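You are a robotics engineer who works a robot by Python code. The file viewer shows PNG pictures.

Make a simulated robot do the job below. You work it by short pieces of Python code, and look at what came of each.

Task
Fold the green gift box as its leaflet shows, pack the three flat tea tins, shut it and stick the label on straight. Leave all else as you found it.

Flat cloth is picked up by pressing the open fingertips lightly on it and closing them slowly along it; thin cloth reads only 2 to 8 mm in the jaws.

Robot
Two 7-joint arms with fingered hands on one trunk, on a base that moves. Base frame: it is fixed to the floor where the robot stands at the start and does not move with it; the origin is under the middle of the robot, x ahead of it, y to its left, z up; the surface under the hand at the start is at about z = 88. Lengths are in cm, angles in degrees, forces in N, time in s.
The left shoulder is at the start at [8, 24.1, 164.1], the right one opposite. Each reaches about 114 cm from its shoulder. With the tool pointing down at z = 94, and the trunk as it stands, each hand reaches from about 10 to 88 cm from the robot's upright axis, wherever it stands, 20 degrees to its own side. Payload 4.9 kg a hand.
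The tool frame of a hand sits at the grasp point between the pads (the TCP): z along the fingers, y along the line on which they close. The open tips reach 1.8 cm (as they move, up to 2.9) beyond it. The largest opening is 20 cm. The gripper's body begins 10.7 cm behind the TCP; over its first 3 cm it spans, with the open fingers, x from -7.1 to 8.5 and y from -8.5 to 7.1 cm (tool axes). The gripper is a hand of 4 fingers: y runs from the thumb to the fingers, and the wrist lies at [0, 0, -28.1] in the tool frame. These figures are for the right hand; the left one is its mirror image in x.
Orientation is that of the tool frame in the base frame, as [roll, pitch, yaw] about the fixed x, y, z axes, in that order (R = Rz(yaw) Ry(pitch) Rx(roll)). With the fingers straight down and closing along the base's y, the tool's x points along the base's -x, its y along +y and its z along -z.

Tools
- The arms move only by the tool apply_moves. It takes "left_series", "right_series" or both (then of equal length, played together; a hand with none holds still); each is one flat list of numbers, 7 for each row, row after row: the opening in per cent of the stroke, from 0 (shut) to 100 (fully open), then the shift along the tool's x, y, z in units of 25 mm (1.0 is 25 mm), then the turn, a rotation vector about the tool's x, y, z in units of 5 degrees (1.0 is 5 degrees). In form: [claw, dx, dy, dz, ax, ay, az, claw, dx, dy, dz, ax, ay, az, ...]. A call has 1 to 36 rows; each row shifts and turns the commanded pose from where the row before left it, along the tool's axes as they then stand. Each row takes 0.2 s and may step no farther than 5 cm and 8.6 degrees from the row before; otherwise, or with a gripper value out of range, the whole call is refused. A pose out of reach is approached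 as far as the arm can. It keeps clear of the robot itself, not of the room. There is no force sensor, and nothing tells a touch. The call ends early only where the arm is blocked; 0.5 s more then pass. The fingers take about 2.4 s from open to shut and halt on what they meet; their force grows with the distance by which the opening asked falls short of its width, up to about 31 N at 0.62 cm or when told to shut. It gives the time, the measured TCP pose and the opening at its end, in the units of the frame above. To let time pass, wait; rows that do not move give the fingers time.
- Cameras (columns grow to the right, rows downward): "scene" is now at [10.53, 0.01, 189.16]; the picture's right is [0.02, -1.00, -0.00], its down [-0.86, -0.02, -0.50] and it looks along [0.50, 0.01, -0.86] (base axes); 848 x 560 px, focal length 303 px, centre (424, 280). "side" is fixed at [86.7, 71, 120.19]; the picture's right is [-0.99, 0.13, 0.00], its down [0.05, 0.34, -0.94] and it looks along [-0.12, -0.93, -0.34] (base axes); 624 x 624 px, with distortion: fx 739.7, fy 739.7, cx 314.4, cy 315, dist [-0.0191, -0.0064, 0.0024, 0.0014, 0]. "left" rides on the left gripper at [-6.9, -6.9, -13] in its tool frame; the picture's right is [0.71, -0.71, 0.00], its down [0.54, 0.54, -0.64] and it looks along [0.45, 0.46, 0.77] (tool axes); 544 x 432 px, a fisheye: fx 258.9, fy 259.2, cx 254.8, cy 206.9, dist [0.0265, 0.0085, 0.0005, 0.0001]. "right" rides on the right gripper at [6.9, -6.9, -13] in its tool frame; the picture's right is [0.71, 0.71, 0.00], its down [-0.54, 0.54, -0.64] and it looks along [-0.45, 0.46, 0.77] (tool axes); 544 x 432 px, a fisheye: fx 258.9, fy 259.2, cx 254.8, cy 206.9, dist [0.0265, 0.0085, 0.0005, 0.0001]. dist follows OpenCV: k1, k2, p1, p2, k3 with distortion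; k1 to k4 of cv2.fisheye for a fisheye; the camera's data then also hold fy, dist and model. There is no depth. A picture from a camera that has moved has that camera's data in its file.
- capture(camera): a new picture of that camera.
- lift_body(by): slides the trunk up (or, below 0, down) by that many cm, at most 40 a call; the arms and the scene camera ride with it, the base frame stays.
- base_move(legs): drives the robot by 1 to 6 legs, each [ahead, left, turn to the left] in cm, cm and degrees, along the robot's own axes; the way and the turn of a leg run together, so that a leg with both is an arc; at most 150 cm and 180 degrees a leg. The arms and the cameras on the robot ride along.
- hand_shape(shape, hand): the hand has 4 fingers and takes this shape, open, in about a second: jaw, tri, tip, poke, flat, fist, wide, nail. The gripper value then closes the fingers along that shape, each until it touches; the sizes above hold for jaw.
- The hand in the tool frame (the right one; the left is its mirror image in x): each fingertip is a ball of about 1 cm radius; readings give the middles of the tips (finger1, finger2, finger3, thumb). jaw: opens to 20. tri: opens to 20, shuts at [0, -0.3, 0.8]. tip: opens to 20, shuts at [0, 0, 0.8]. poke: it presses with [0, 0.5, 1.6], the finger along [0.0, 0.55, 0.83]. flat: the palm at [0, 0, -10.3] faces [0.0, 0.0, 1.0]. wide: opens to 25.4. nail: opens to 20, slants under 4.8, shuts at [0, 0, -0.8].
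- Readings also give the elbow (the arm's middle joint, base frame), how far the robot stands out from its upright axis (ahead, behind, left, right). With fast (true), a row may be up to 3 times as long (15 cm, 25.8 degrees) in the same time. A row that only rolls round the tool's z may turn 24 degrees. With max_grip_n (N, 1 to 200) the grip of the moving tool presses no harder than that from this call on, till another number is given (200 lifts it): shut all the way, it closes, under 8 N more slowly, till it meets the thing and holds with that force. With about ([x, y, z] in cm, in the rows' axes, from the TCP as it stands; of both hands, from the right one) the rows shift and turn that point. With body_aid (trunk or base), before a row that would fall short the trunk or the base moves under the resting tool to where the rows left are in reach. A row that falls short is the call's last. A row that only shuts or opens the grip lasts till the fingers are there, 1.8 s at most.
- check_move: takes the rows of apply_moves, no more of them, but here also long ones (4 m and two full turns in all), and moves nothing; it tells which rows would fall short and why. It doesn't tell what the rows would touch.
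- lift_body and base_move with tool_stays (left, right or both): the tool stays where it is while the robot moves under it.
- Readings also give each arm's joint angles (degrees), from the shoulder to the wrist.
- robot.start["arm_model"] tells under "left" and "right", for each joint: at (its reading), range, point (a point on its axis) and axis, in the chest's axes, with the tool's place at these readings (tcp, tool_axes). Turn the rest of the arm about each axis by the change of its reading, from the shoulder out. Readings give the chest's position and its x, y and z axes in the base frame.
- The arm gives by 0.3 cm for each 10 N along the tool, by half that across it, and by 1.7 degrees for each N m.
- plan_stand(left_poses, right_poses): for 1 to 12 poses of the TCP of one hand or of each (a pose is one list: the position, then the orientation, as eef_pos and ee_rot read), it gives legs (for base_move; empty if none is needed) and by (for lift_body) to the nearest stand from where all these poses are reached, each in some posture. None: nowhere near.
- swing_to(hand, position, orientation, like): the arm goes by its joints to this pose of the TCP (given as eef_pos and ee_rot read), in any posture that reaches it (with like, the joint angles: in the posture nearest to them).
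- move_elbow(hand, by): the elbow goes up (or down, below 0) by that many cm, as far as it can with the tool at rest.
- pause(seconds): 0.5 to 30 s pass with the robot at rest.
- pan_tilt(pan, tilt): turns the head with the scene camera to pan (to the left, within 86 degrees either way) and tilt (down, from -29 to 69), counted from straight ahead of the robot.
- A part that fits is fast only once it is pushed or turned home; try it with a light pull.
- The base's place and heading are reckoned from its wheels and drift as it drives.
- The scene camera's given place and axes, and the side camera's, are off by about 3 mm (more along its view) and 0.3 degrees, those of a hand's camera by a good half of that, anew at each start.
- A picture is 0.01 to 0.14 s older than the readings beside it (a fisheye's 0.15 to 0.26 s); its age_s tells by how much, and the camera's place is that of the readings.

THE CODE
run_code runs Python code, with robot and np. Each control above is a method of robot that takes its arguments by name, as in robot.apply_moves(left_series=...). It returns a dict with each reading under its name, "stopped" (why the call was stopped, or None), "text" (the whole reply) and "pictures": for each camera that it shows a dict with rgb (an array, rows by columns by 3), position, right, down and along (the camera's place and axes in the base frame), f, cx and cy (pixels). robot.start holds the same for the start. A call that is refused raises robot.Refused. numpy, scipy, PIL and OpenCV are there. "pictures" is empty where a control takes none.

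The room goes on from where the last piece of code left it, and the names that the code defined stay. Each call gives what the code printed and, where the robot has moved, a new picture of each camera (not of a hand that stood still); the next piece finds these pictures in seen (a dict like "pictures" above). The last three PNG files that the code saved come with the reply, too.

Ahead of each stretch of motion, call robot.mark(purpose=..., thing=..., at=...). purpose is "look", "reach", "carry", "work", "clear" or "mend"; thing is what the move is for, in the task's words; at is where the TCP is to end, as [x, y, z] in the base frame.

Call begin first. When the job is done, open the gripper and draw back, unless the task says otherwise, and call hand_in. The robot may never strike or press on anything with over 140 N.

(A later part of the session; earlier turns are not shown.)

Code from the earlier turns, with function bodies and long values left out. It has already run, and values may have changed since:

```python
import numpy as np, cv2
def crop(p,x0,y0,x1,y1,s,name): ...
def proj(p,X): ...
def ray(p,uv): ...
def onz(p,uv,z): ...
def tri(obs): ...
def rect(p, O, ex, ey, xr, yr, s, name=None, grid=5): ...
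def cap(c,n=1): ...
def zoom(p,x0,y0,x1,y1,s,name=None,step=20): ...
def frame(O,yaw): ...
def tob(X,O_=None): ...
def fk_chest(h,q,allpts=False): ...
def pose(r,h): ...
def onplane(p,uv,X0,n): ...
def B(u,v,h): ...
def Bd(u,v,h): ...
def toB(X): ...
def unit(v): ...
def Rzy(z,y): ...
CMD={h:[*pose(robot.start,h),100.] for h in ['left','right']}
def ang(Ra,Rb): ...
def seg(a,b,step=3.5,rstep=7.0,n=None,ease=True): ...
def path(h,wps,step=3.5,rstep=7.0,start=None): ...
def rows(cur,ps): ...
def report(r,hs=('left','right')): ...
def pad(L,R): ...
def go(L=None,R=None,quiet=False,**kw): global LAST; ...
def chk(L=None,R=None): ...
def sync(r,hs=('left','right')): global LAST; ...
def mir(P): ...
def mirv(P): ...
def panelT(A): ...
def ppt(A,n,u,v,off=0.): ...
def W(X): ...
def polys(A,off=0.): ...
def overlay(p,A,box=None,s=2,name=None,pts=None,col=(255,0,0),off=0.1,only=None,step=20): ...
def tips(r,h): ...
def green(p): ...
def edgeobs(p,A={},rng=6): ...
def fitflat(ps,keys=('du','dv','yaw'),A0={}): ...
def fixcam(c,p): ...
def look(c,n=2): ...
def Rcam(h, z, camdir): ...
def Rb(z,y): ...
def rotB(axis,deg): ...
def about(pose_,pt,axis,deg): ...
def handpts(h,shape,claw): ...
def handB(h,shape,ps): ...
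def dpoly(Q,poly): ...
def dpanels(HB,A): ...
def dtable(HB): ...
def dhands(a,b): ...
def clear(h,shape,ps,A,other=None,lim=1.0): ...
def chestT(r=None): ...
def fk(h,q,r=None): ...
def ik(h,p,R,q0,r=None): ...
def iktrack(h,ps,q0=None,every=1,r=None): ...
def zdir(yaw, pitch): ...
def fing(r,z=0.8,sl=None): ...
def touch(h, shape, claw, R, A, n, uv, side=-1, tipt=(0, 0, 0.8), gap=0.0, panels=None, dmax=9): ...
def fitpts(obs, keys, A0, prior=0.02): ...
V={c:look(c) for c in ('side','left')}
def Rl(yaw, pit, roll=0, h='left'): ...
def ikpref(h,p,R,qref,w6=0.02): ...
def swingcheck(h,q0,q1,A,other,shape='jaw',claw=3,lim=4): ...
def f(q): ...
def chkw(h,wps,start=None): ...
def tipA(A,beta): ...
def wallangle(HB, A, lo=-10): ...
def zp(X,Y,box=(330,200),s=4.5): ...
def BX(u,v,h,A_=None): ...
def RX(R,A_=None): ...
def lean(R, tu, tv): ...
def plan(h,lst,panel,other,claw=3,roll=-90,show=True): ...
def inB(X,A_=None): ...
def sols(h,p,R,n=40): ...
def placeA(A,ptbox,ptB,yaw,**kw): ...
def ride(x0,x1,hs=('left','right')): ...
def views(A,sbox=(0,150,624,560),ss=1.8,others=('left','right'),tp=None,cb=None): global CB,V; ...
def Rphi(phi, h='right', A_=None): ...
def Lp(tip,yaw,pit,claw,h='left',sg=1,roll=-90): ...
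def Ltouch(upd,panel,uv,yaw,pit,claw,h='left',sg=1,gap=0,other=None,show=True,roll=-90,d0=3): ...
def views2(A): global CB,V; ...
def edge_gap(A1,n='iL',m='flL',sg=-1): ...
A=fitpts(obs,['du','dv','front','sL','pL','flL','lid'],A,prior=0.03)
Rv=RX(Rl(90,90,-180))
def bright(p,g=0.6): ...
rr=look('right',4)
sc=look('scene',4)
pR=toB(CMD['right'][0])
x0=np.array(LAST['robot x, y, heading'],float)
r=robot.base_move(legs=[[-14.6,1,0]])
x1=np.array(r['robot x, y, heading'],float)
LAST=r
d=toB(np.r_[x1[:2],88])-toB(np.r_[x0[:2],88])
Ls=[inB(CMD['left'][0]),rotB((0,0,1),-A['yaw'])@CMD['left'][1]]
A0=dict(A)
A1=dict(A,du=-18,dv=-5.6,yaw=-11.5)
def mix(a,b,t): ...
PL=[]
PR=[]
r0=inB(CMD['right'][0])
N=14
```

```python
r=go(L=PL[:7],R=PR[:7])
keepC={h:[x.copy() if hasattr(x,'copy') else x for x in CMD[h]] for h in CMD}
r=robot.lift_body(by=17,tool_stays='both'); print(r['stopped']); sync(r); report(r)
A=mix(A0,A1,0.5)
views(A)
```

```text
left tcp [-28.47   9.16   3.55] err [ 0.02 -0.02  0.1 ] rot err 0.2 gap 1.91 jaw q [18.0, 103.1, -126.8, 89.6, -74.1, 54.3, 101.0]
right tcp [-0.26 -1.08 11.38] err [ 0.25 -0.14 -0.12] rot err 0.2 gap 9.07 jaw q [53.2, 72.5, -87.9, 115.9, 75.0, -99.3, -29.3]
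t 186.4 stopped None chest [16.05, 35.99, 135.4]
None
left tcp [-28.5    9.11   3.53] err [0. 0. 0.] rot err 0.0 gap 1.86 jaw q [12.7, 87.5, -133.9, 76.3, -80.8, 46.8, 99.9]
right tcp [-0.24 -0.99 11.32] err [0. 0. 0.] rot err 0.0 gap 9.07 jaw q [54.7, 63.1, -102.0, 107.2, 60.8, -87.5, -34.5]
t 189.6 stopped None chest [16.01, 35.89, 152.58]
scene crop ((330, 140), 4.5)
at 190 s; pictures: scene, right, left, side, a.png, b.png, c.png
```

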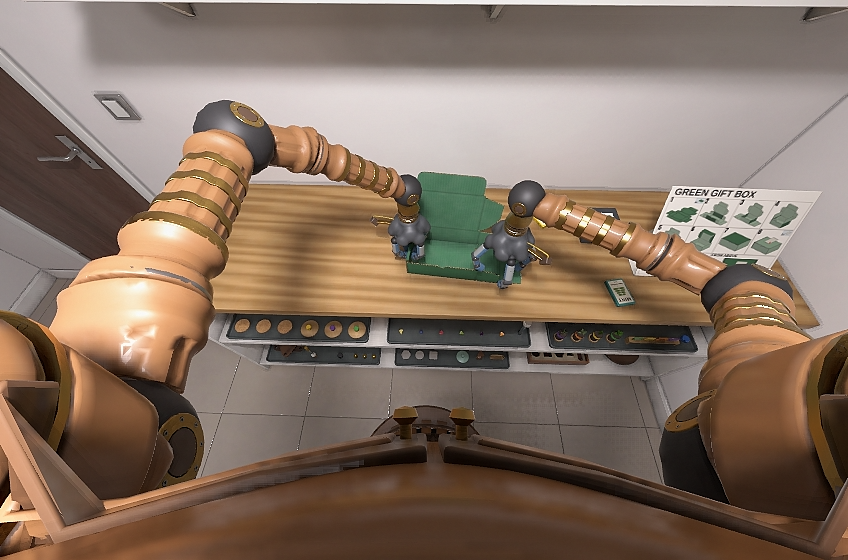

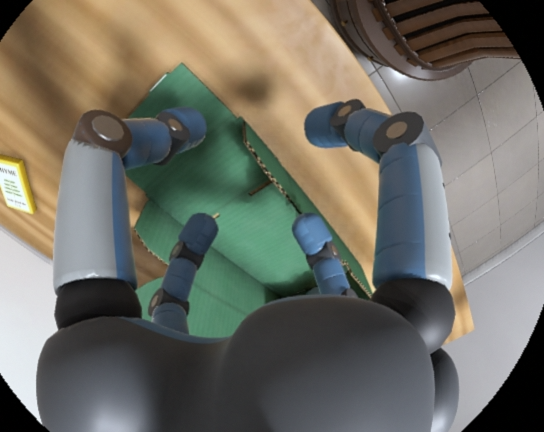

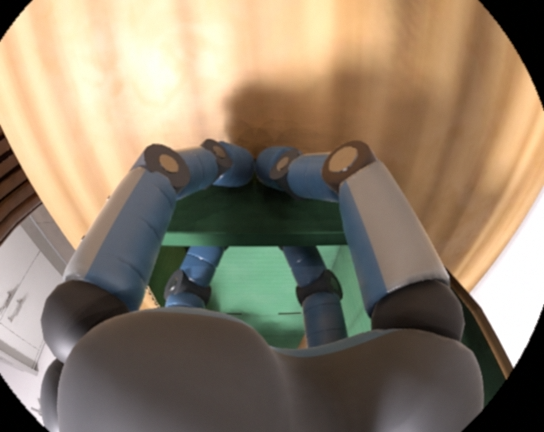

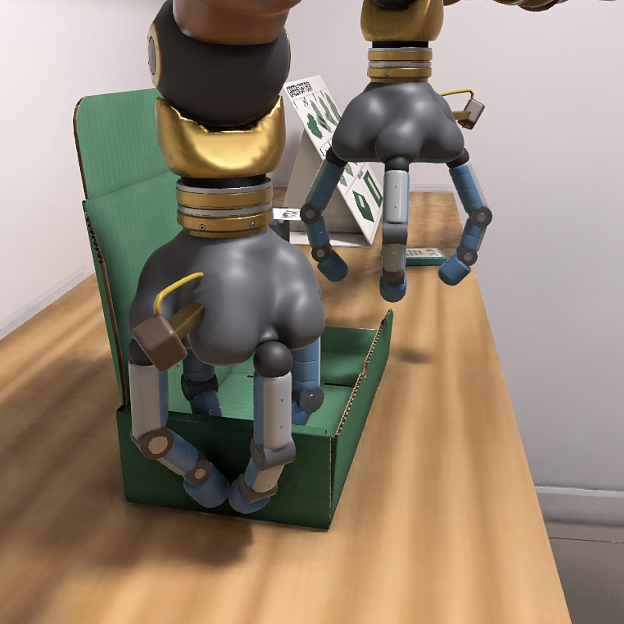

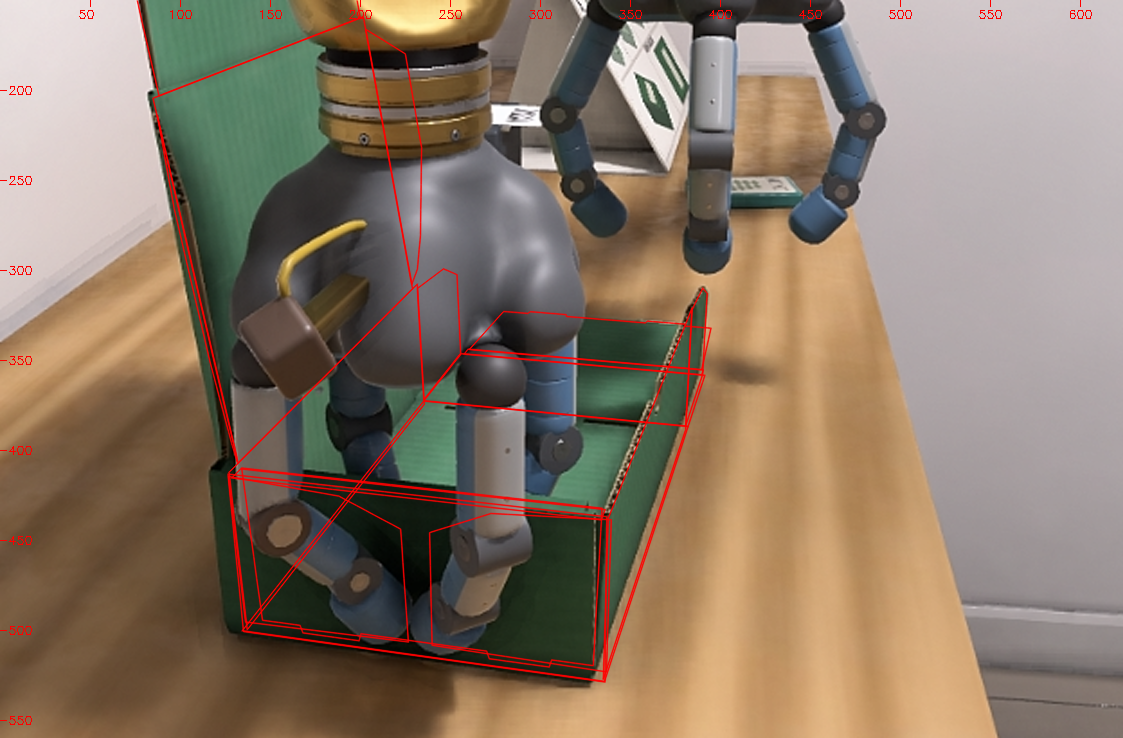

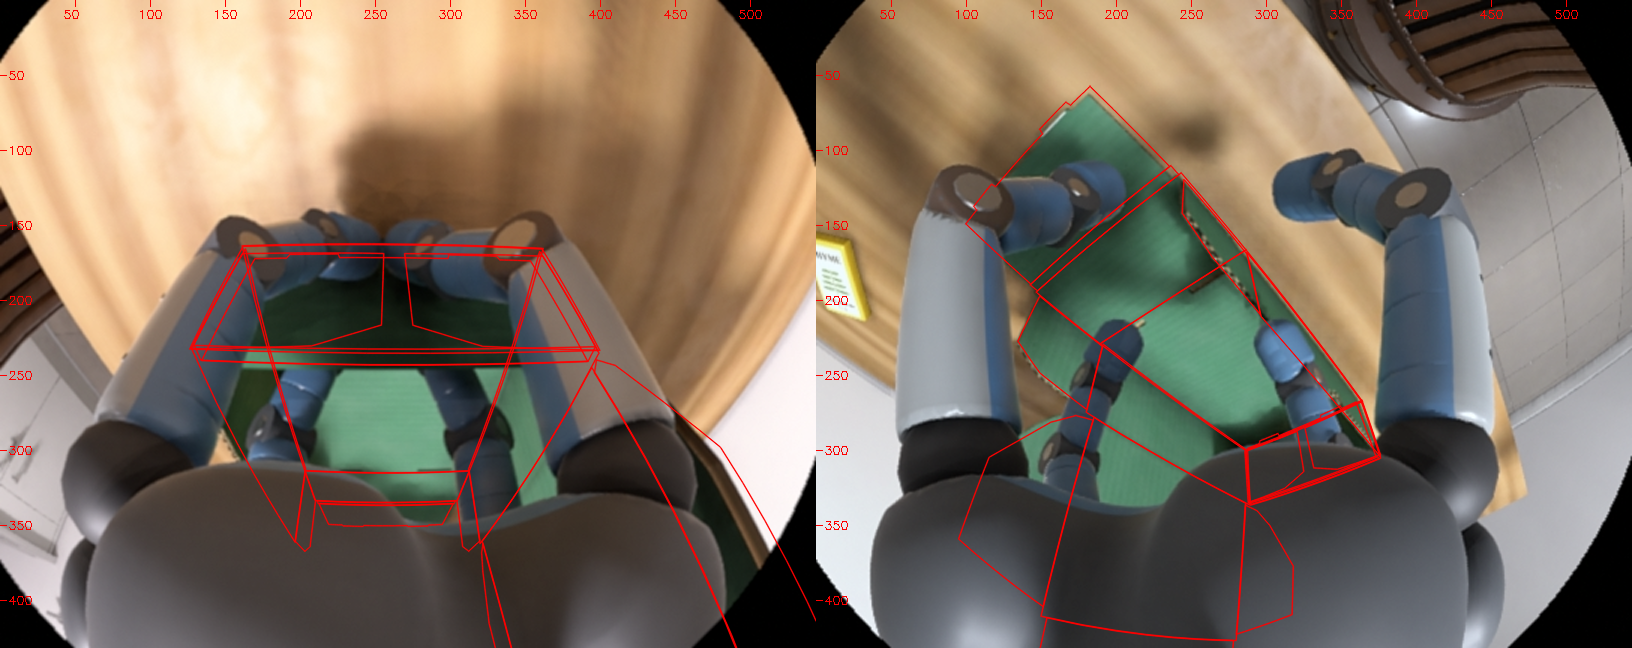

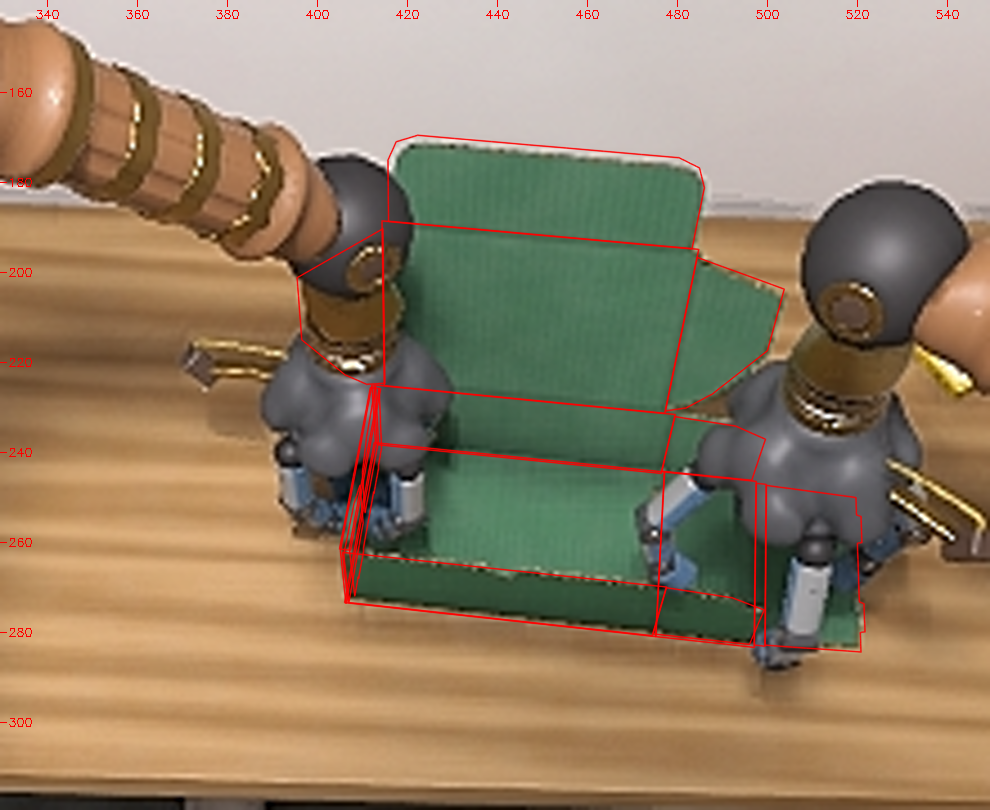

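```python
def front_edge(p,cols):
    im=np.asarray(p['rgb'],float); out=[]
    for u in cols:
        vs=np.arange(-17,-8,0.05); px=proj(p,np.array([B(u,v,0) for v in vs]))
        from scipy.ndimage import map_coordinates
        val=np.array([map_coordinates(im[...,k],[px[:,1],px[:,0]],order=1) for k in range(3)]).T
        g=np.gradient(val[:,0]); out.append(round(float(vs[g.argmax()]),2))
    return out
zoom(V['scene'],300,290,620,345,3.3,'a.png')
print(proj(V['scene'],np.array([B(u,-12.7,0) for u in (-50,-30,-10,10,30)])).round(1))
print(front_edge(V['scene'],(-50,-30,-10,10,30)))
A=dict(A1)
def earangle(HB,n,A,lo=0):
    # largest opening-side angle at which the ear still clears the hand, coming from 118
    for e in np.arange(118,lo-1,-1.):
        d=dpanels(HB,dict(A,**{n:e}))[n]
        if d[0]<=0: return e,str(d[1]),d[2][:2].round(1)
    return None
A.update(sR=0,pR=0,iR=0,flR=0,beL=90,feL=90)
for (u,v,h),r_ in [((19.4,-0.8,3.2),10.7),((17.2,-0.6,3.2),10.3),((17,-0.5,3.2),8.8),((16.8,-0.6,3.2),7.5),((16.4,-0.7,3.2),6.2),((15.6,-0.7,3.2),5.1),((14.4,-0.5,3.2),4.3),((13,-0.2,3.2),4),((11.7,0,3.2),4)]:
    ps=[BX(u,v,h),Rphi(90),(r_-1)*10]; HB=handB('right','jaw',ps)
    sel=lambda f:(HB[0][np.char.startswith(HB[2],f)],HB[1][np.char.startswith(HB[2],f)],HB[2][np.char.startswith(HB[2],f)])
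    fe_,be_=earangle(sel('f1'),'feR',A),earangle(sel('f3'),'beR',A)
    A2_=dict(A,feR=fe_[0] if fe_ else 0,beR=be_[0] if be_ else 0)
    print((u,v),r_,fe_,be_,clear('right','jaw',ps,A2_,None,1.0))
```

```text
[[339.6 311.7]
 [401.7 313.2]
 [464.3 314.8]
 [527.3 316.3]
 [590.8 317.9]]
[-14.1, -14.05, -13.05, -16.05, -14.35]
(19.4, -0.8) 10.7 None None  beR:0.6(f3m@19.4,13.6-)
(17.2, -0.6) 10.3 None None  beR:0.2(f3m@17.2,14.5-) flR:0.8(f3p@17.2,19.1+)
(17, -0.5) 8.8 None (np.float64(7.0), 'f3d', array([16.9, 10. ]))  feR:0.3(f1d@17.0,-10.0-) beR:-0.0(f3d@16.9,10.0-) flR:0.8(f3p@17.0,19.0+)
(16.8, -0.6) 7.5 (np.float64(9.0), 'f1d', array([ 16.7, -10. ])) (np.float64(22.0), 'f3d', array([16.7, 10. ]))  feR:-0.1(f1d@16.7,-10.0-) beR:-0.1(f3d@16.7,10.0-) flR:0.9(f3p@16.8,17.9+)
(16.4, -0.7) 6.2 (np.float64(24.0), 'f1d', array([ 16.3, -10. ])) (np.float64(38.0), 'f3d', array([16.8,  9.9]))  feR:-0.0(f1d@16.3,-10.0-) beR:-0.0(f3d@16.8,9.9-) flR:0.9(f3p@16.4,17.8+)
(15.6, -0.7) 5.1 (np.float64(41.0), 'f1d', array([15.9, -9.9])) (np.float64(53.0), 'f3d', array([16.7,  9.9]))  feR:-0.1(f1d@15.9,-9.9-) beR:-0.0(f3d@16.7,9.9-) flR:0.8(f3p@15.6,17.7+)
(14.4, -0.5) 4.3 (np.float64(63.0), 'f1d', array([15.5, -9.9])) (np.float64(69.0), 'f3d', array([16.3,  9.9]))  feR:-0.1(f1d@15.5,-9.9-) beR:-0.0(f3d@16.3,9.9-) flR:0.4(f3p@14.4,16.6+)
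(13, -0.2) 4 (np.float64(87.0), 'f1d', array([15.2, -9.9])) (np.float64(87.0), 'f3d', array([15.6,  9.9]))  front:0.4(f1p@13.0,-15.7+) back:0.5(f3p@13.0,15.7+) feR:-0.0(f1d@15.2,-9.9-) beR:-0.0(f3d@15.6,9.9-) flR:-0.1(f3p@13.0,15.6+)
(11.7, 0) 4 (np.float64(118.0), 'f1m', array([ 12.6, -14.8])) (np.float64(118.0), 'f3m', array([12.6, 14.8]))  front:-0.2(f1p@11.7,-15.7+) back:-0.3(f3p@11.7,15.7+) feR:-0.6(f1m@12.6,-14.8-) beR:-0.6(f3m@12.6,14.8-) lid:-0.1(f3p@11.7,15.6+) flR:-0.4(f3p@11.7,15.6+)
at 190 s; pictures: a.png
```

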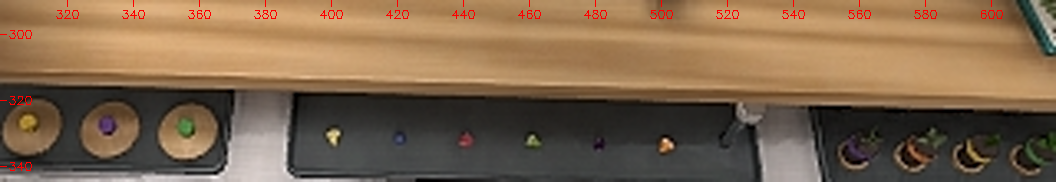

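```python
print(chkw('left',PL[7:]),chkw('right',PR[7:]))
r=go(L=PL[7:],R=PR[7:])
views(A)
```

```text
every row is in reach every row is in reach
left tcp [-29.65  -3.68   3.43] err [-0.2   0.15 -0.02] rot err 0.5 gap 1.86 jaw q [22.5, 85.8, -130.8, 99.6, -103.8, 51.1, 116.3]
right tcp [  0.99 -10.3   11.61] err [-0.05 -0.01  0.11] rot err 0.5 gap 17.49 jaw q [66.2, 59.6, -108.4, 121.7, 54.5, -91.5, -17.5]
t 191.7 stopped None chest [15.87, 35.98, 152.61]
scene crop ((330, 180), 4.5)
at 192 s; pictures: scene, right, left, side, a.png, b.png, c.png
```

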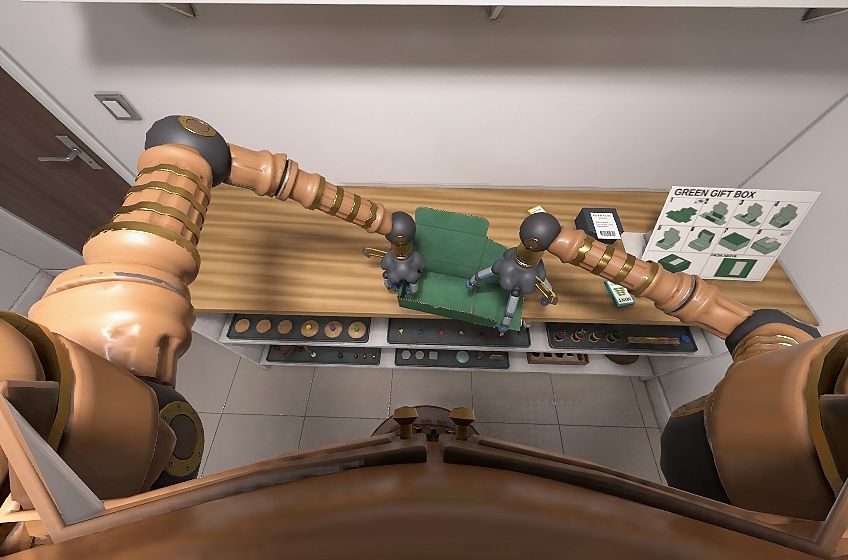

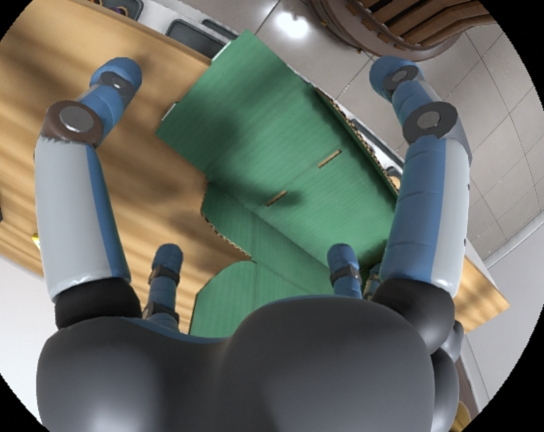

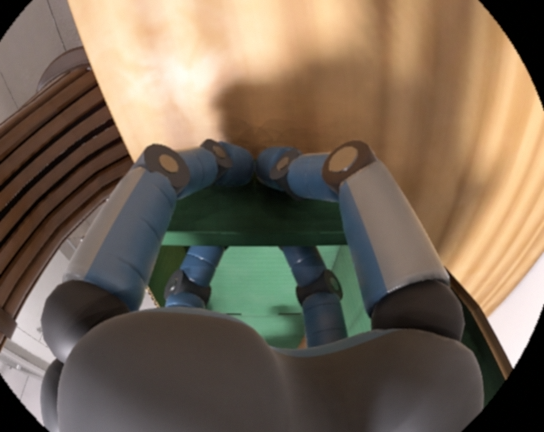

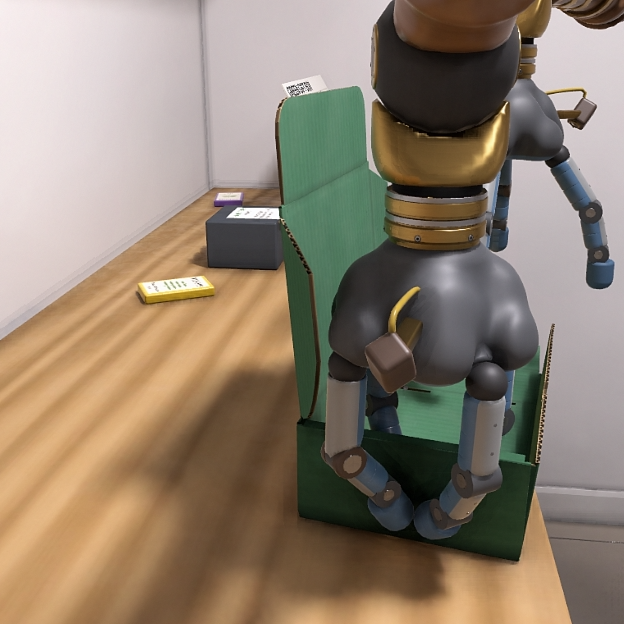

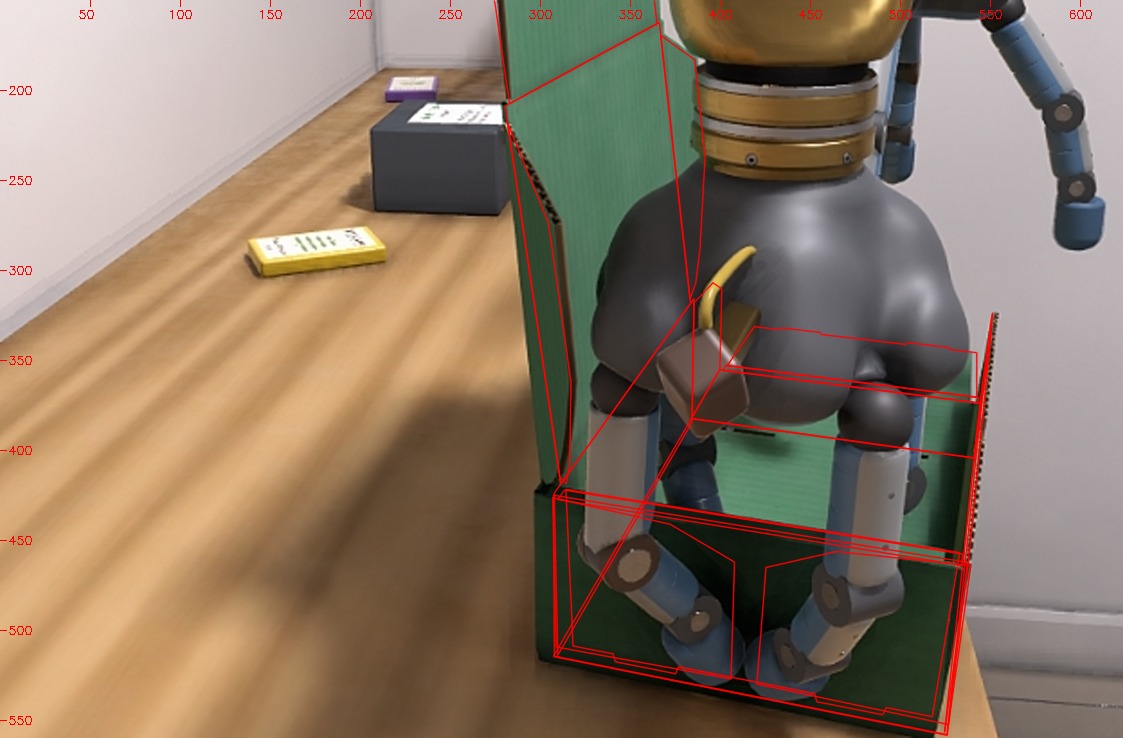

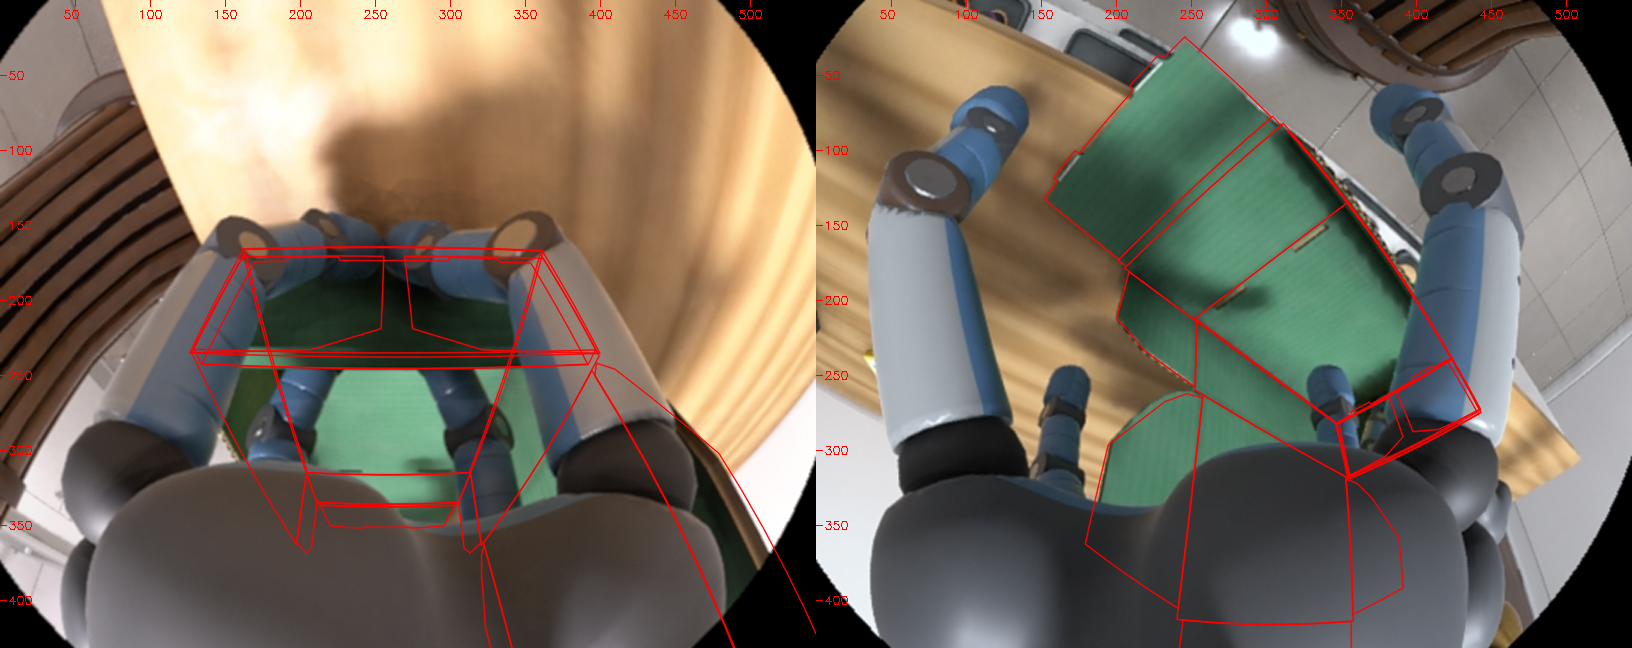

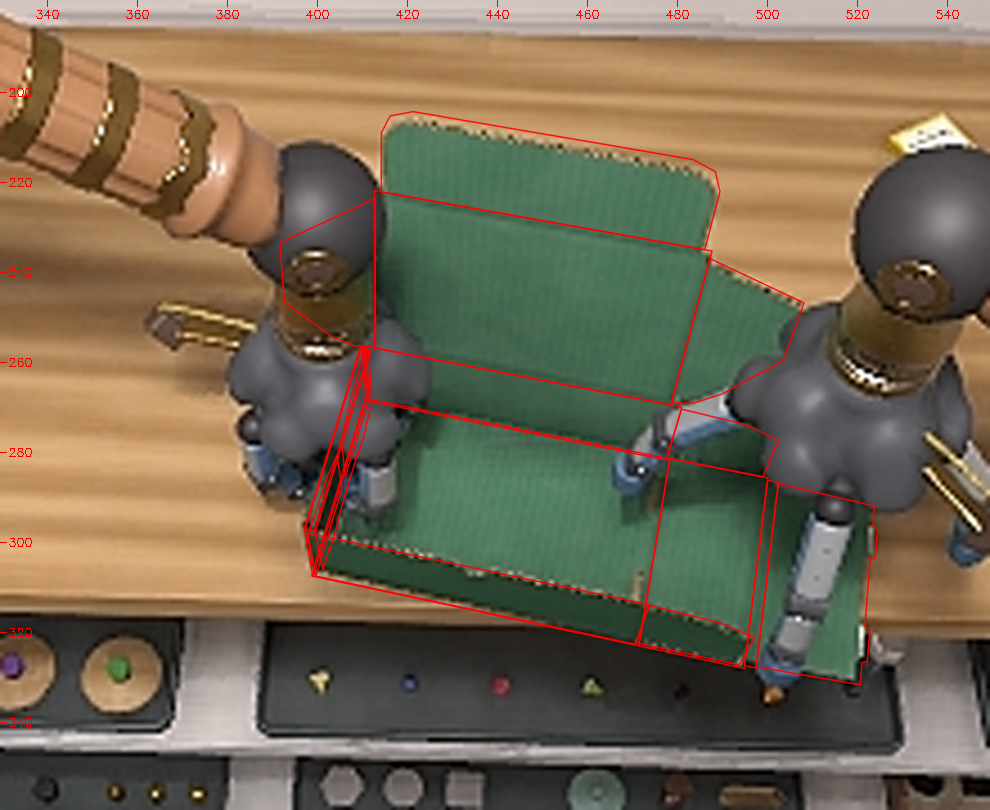

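```python
Rs=Rphi(90)
wps=[(BX(19.5,-0.7,5.5),Rs,97,dict(n=2)),(BX(17.4,-0.6,3.3),Rs,93,dict(n=2))]
for (u,v),r_,n in [((17.1,-0.5),8.8,2),((16.9,-0.6),7.5,2),((16.5,-0.7),6.2,2),((15.9,-0.7),5.0,2),((14.8,-0.5),4.0,2),((13.5,-0.25),3.4,2),((12.3,-0.1),3.0,2)]:
    wps.append((BX(u,v,3.2),Rs,(r_-1)*10,dict(n=n)))
PR=path('right',wps); PR+=[PR[-1]]*2
print(chkw('right',wps))
robot.mark(purpose='work',thing='both right ears of the gift box',at=list(PR[-1][0]))
r=go(R=PR); print(inB(tips(LAST,'right')).round(2))
A.update(feR=96,beR=96)
views(A)
```

```text
every row is in reach
right tcp [-6.   -8.33  3.22] err [-0.03 -0.18  0.02] rot err 0.3 gap 5.11 jaw q [56.0, 52.7, -110.0, 109.6, 48.2, -86.7, -15.9]
t 196.4 stopped None chest [16.01, 36.05, 152.62]
[[12.51 -5.74  2.58]
 [11.69 -0.28  3.25]
 [12.4   5.02  2.7 ]
 [13.73 -0.32  3.02]]
scene crop ((330, 180), 4.5)
at 197 s; pictures: scene, right, side, a.png, b.png, c.png
```

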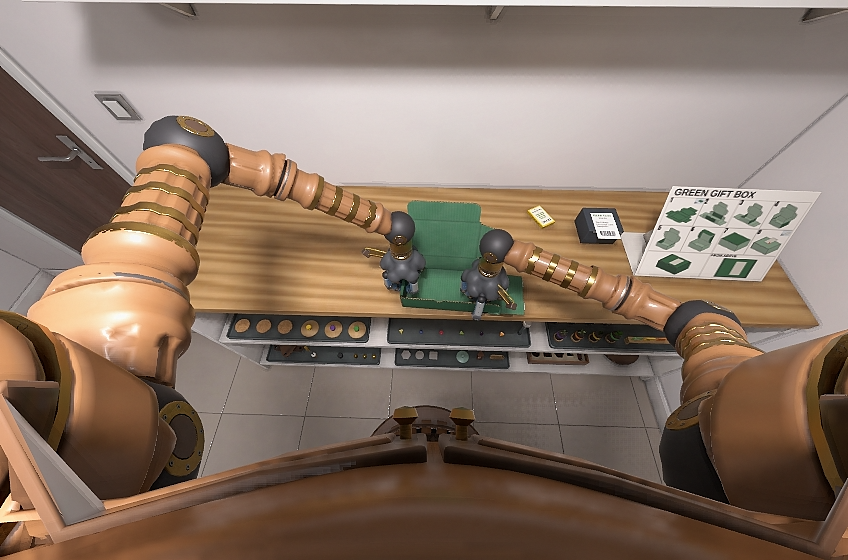

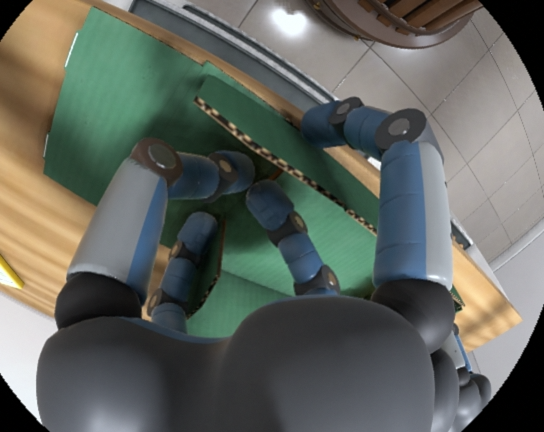

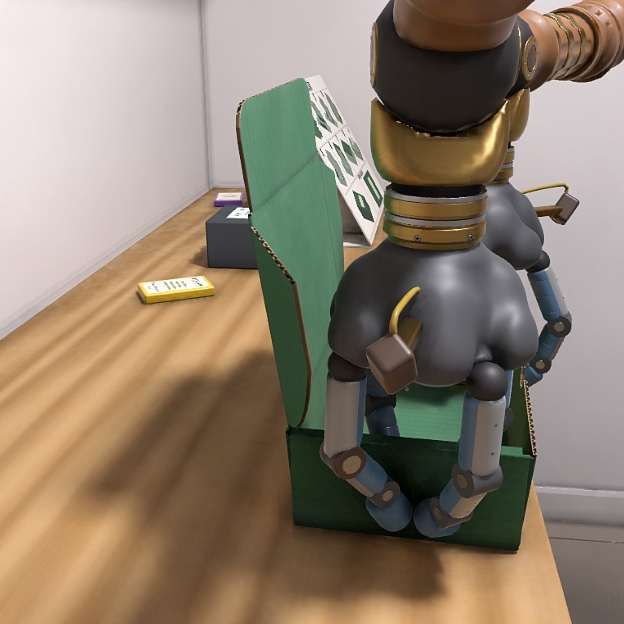

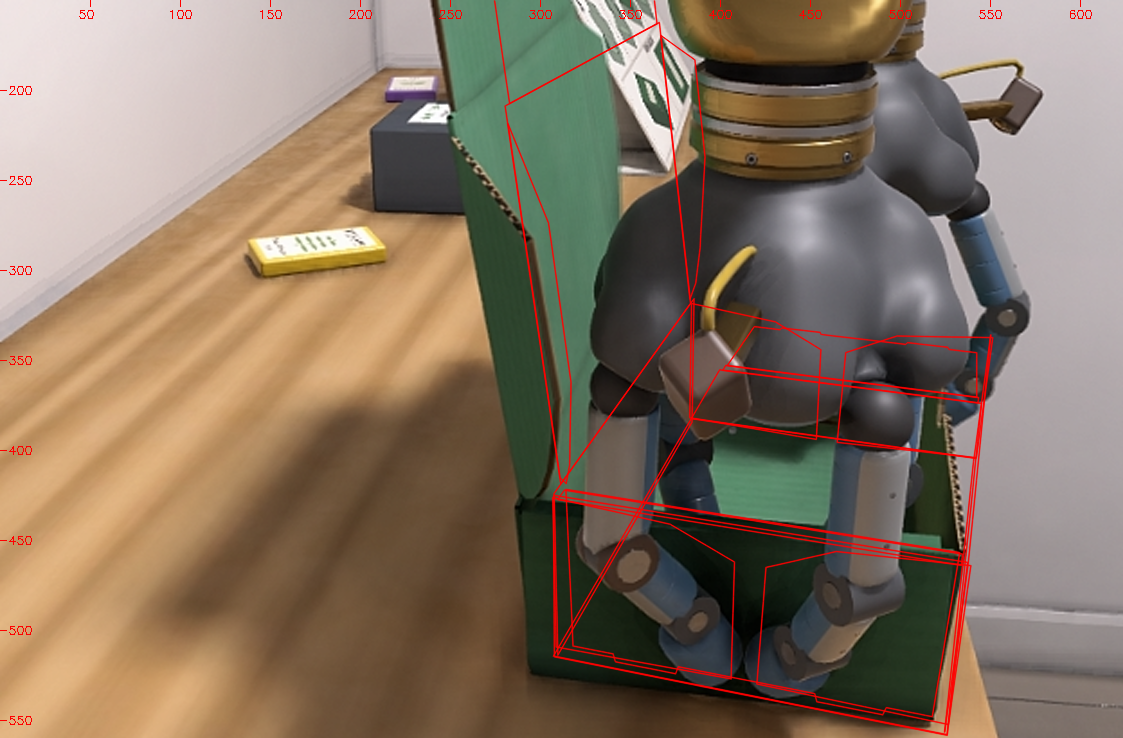

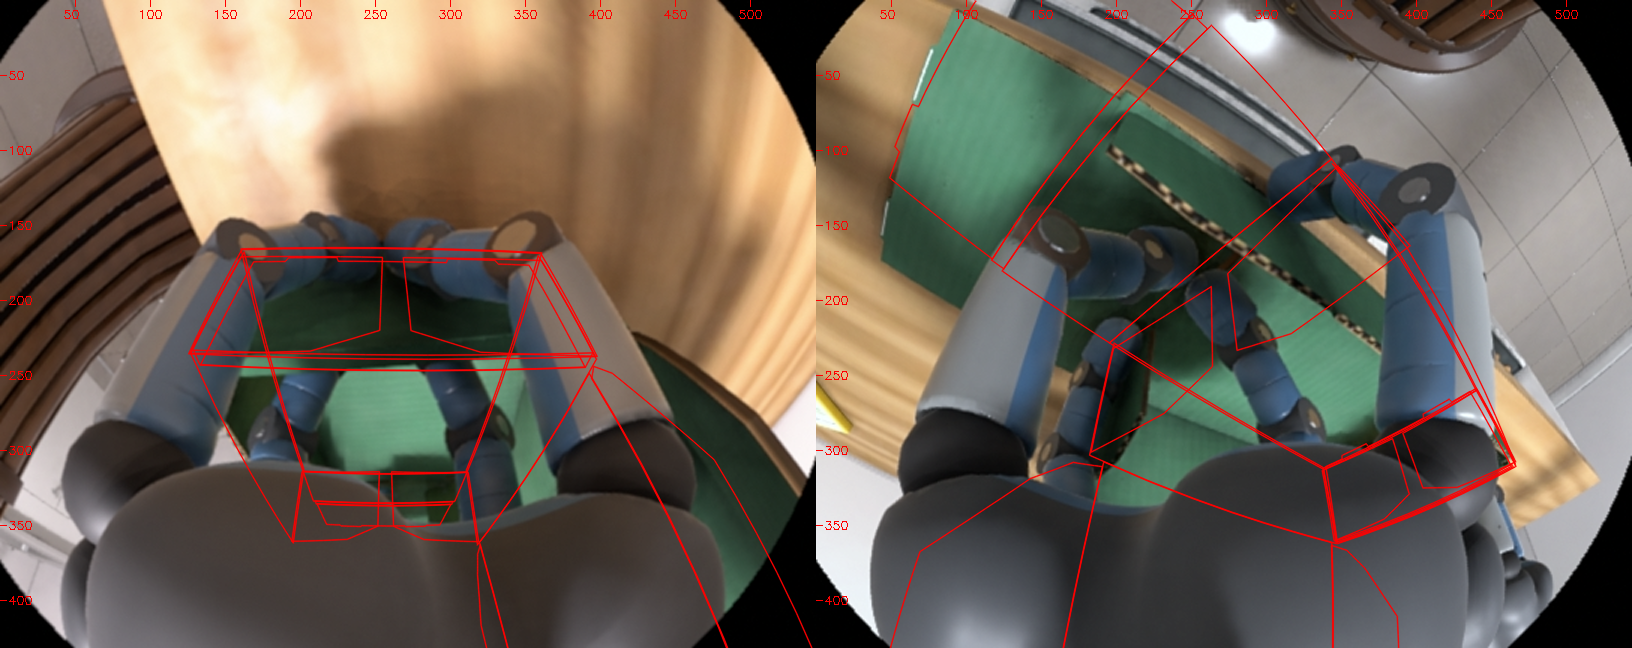

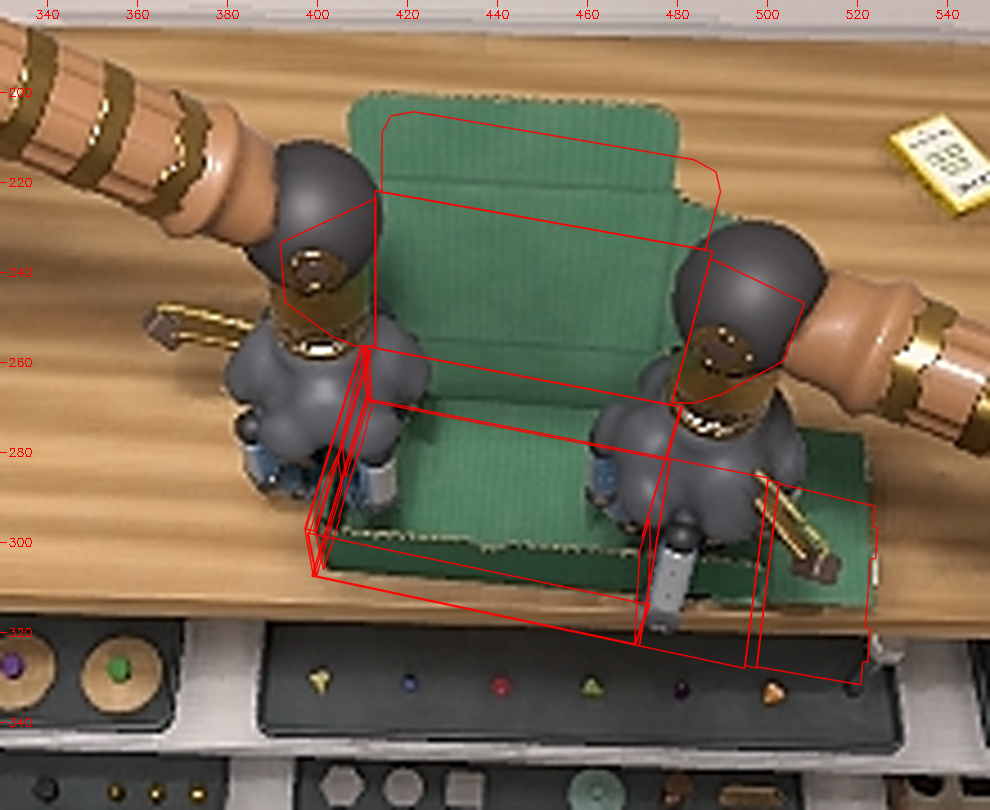

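```python
obs=[(V['scene'],'base',(-11.85,-7.7),zp(327,568,*CB)),(V['scene'],'iR',(27.1,-7.1),zp(876,607,*CB)),(V['scene'],'iR',(27.1,7.1),zp(863,435,*CB)),(V['scene'],'lid',(10.8,30.05),zp(678,198,*CB)),(V['scene'],'front',(0,-14.9),zp(491,542,*CB)),
(V['right'],'iR',(27.1,-7.1),np.array([93,8.])),(V['right'],'iR',(27.1,7.1),np.array([44,172.])),(V['right'],'feR',(18.8,-8),np.array([208,73.])),(V['right'],'feR',(18.8,-13.2),np.array([196,100.])),(V['right'],'beR',(18.8,13.2),np.array([222,232.]))]
A=fitpts(obs,['du','dv','yaw','lid','feR','beR'],dict(A,yaw=-3,dv=-4,feR=0,beR=65),prior=0.02); print(A)
print(inB(tips(LAST,'right')).round(2),inB(pose(LAST,'right')[0]).round(2),inB(tips(LAST,'left')).round(2))
views(A)
```

```text
resid [-1.7  7.7 -1.2  3.6 -2.7  3.  -0.3  0.  -0.4  6.3  5.5 -6.   9.8 -2.4
  0.2  1.  -6.8 -3.1 -4.9 17.1]
{'du': -18.41, 'dv': -5.49, 'yaw': -1.62, 'front': 89, 'back': 89, 'lid': -16.19, 'beL': 90, 'feL': 90, 'sL': 90, 'pL': 90, 'tuck': 0, 'flR': 0, 'iL': 90, 'flL': 30, 'sR': 0, 'pR': 0, 'iR': 0, 'feR': 10.11, 'beR': 77.88}
[[11.75 -7.9   2.58]
 [11.89 -2.38  3.25]
 [13.49  2.72  2.7 ]
 [13.89 -2.77  3.02]] [12.49 -2.49  3.22] [[-12.51   0.61   3.06]
 [-10.15   0.21   3.1 ]
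 [-10.08   2.28   2.9 ]
 [-12.31   2.78   2.9 ]]
scene crop ((330, 180), 4.5)
at 197 s; pictures: a.png, b.png, c.png
```

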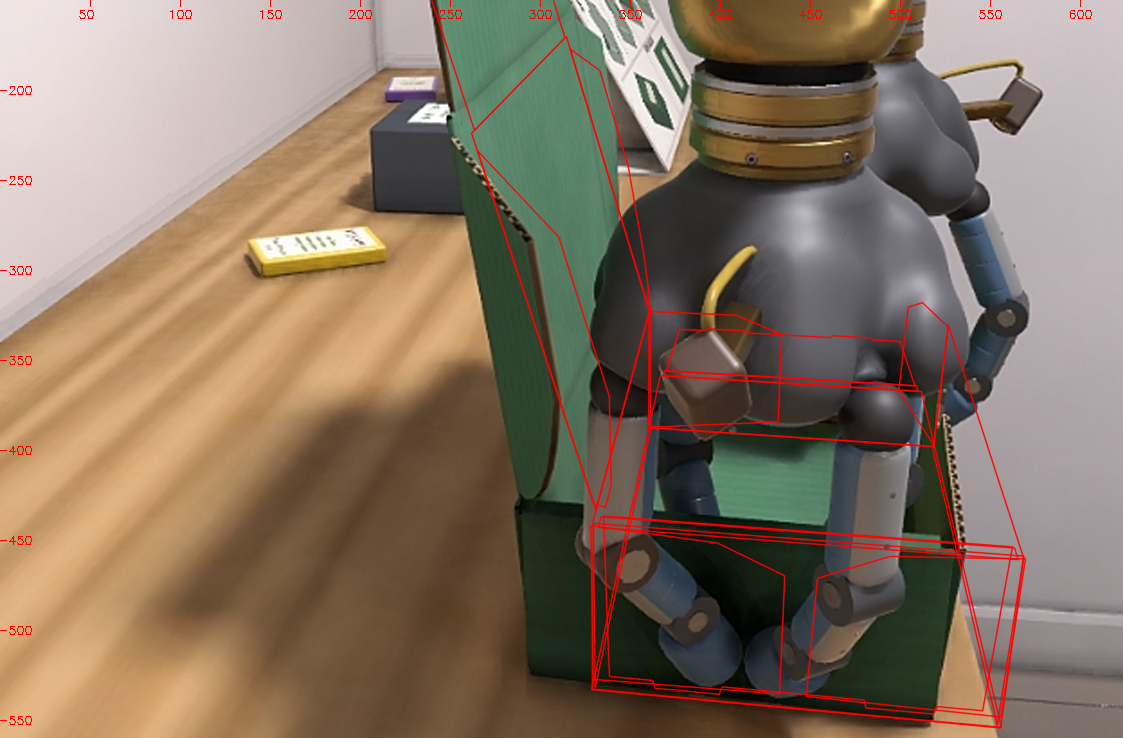

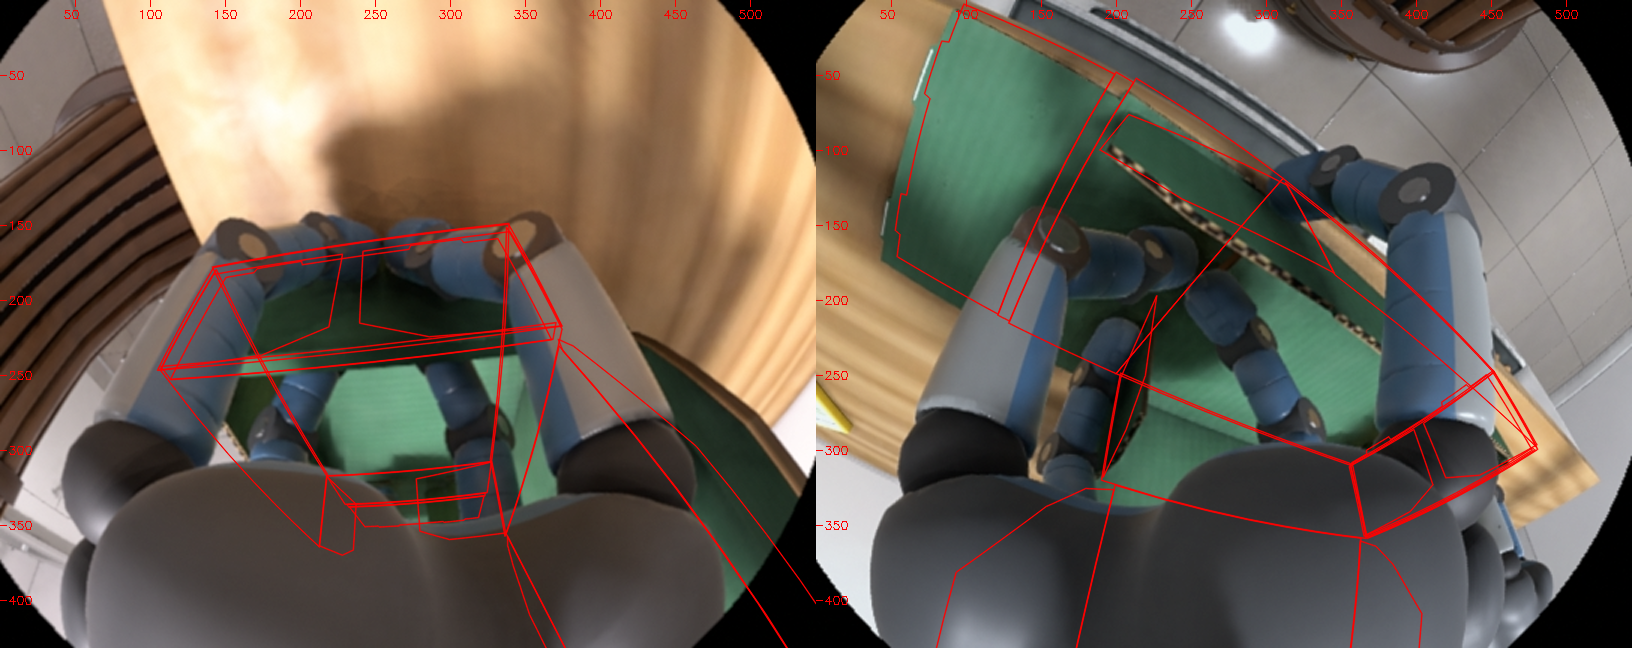

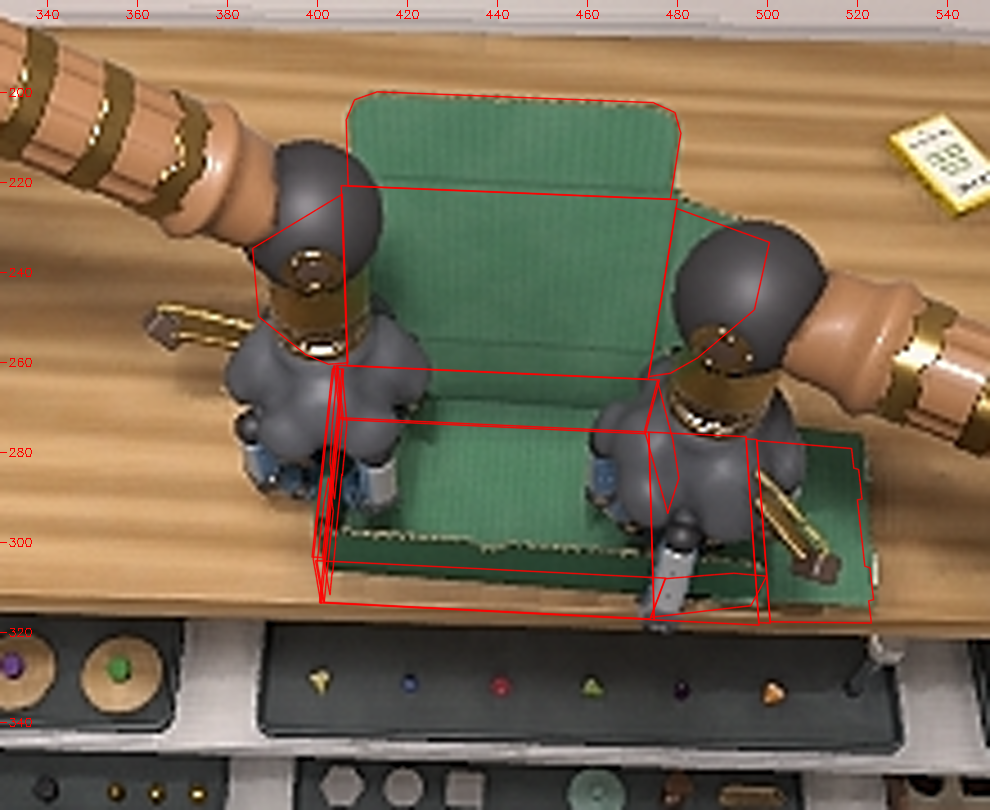

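```python
print(A); print(A1)
A=dict(A,du=-18,dv=-3.5,yaw=-3)
views2(A)
```

```text
{'du': -18.41, 'dv': -5.49, 'yaw': -1.62, 'front': 89, 'back': 89, 'lid': -16.19, 'beL': 90, 'feL': 90, 'sL': 90, 'pL': 90, 'tuck': 0, 'flR': 0, 'iL': 90, 'flL': 30, 'sR': 0, 'pR': 0, 'iR': 0, 'feR': 10.11, 'beR': 77.88}
{'du': -18, 'dv': -5.6, 'yaw': -11.5, 'front': 89, 'back': 89, 'lid': -7, 'beL': 90, 'feL': 90, 'sL': 90, 'pL': 90, 'tuck': 0, 'flR': -4.29, 'iL': 90, 'flL': 30}
scene crop ((360, 210), 6)
at 197 s; pictures: a.png, b.png, c.png
```

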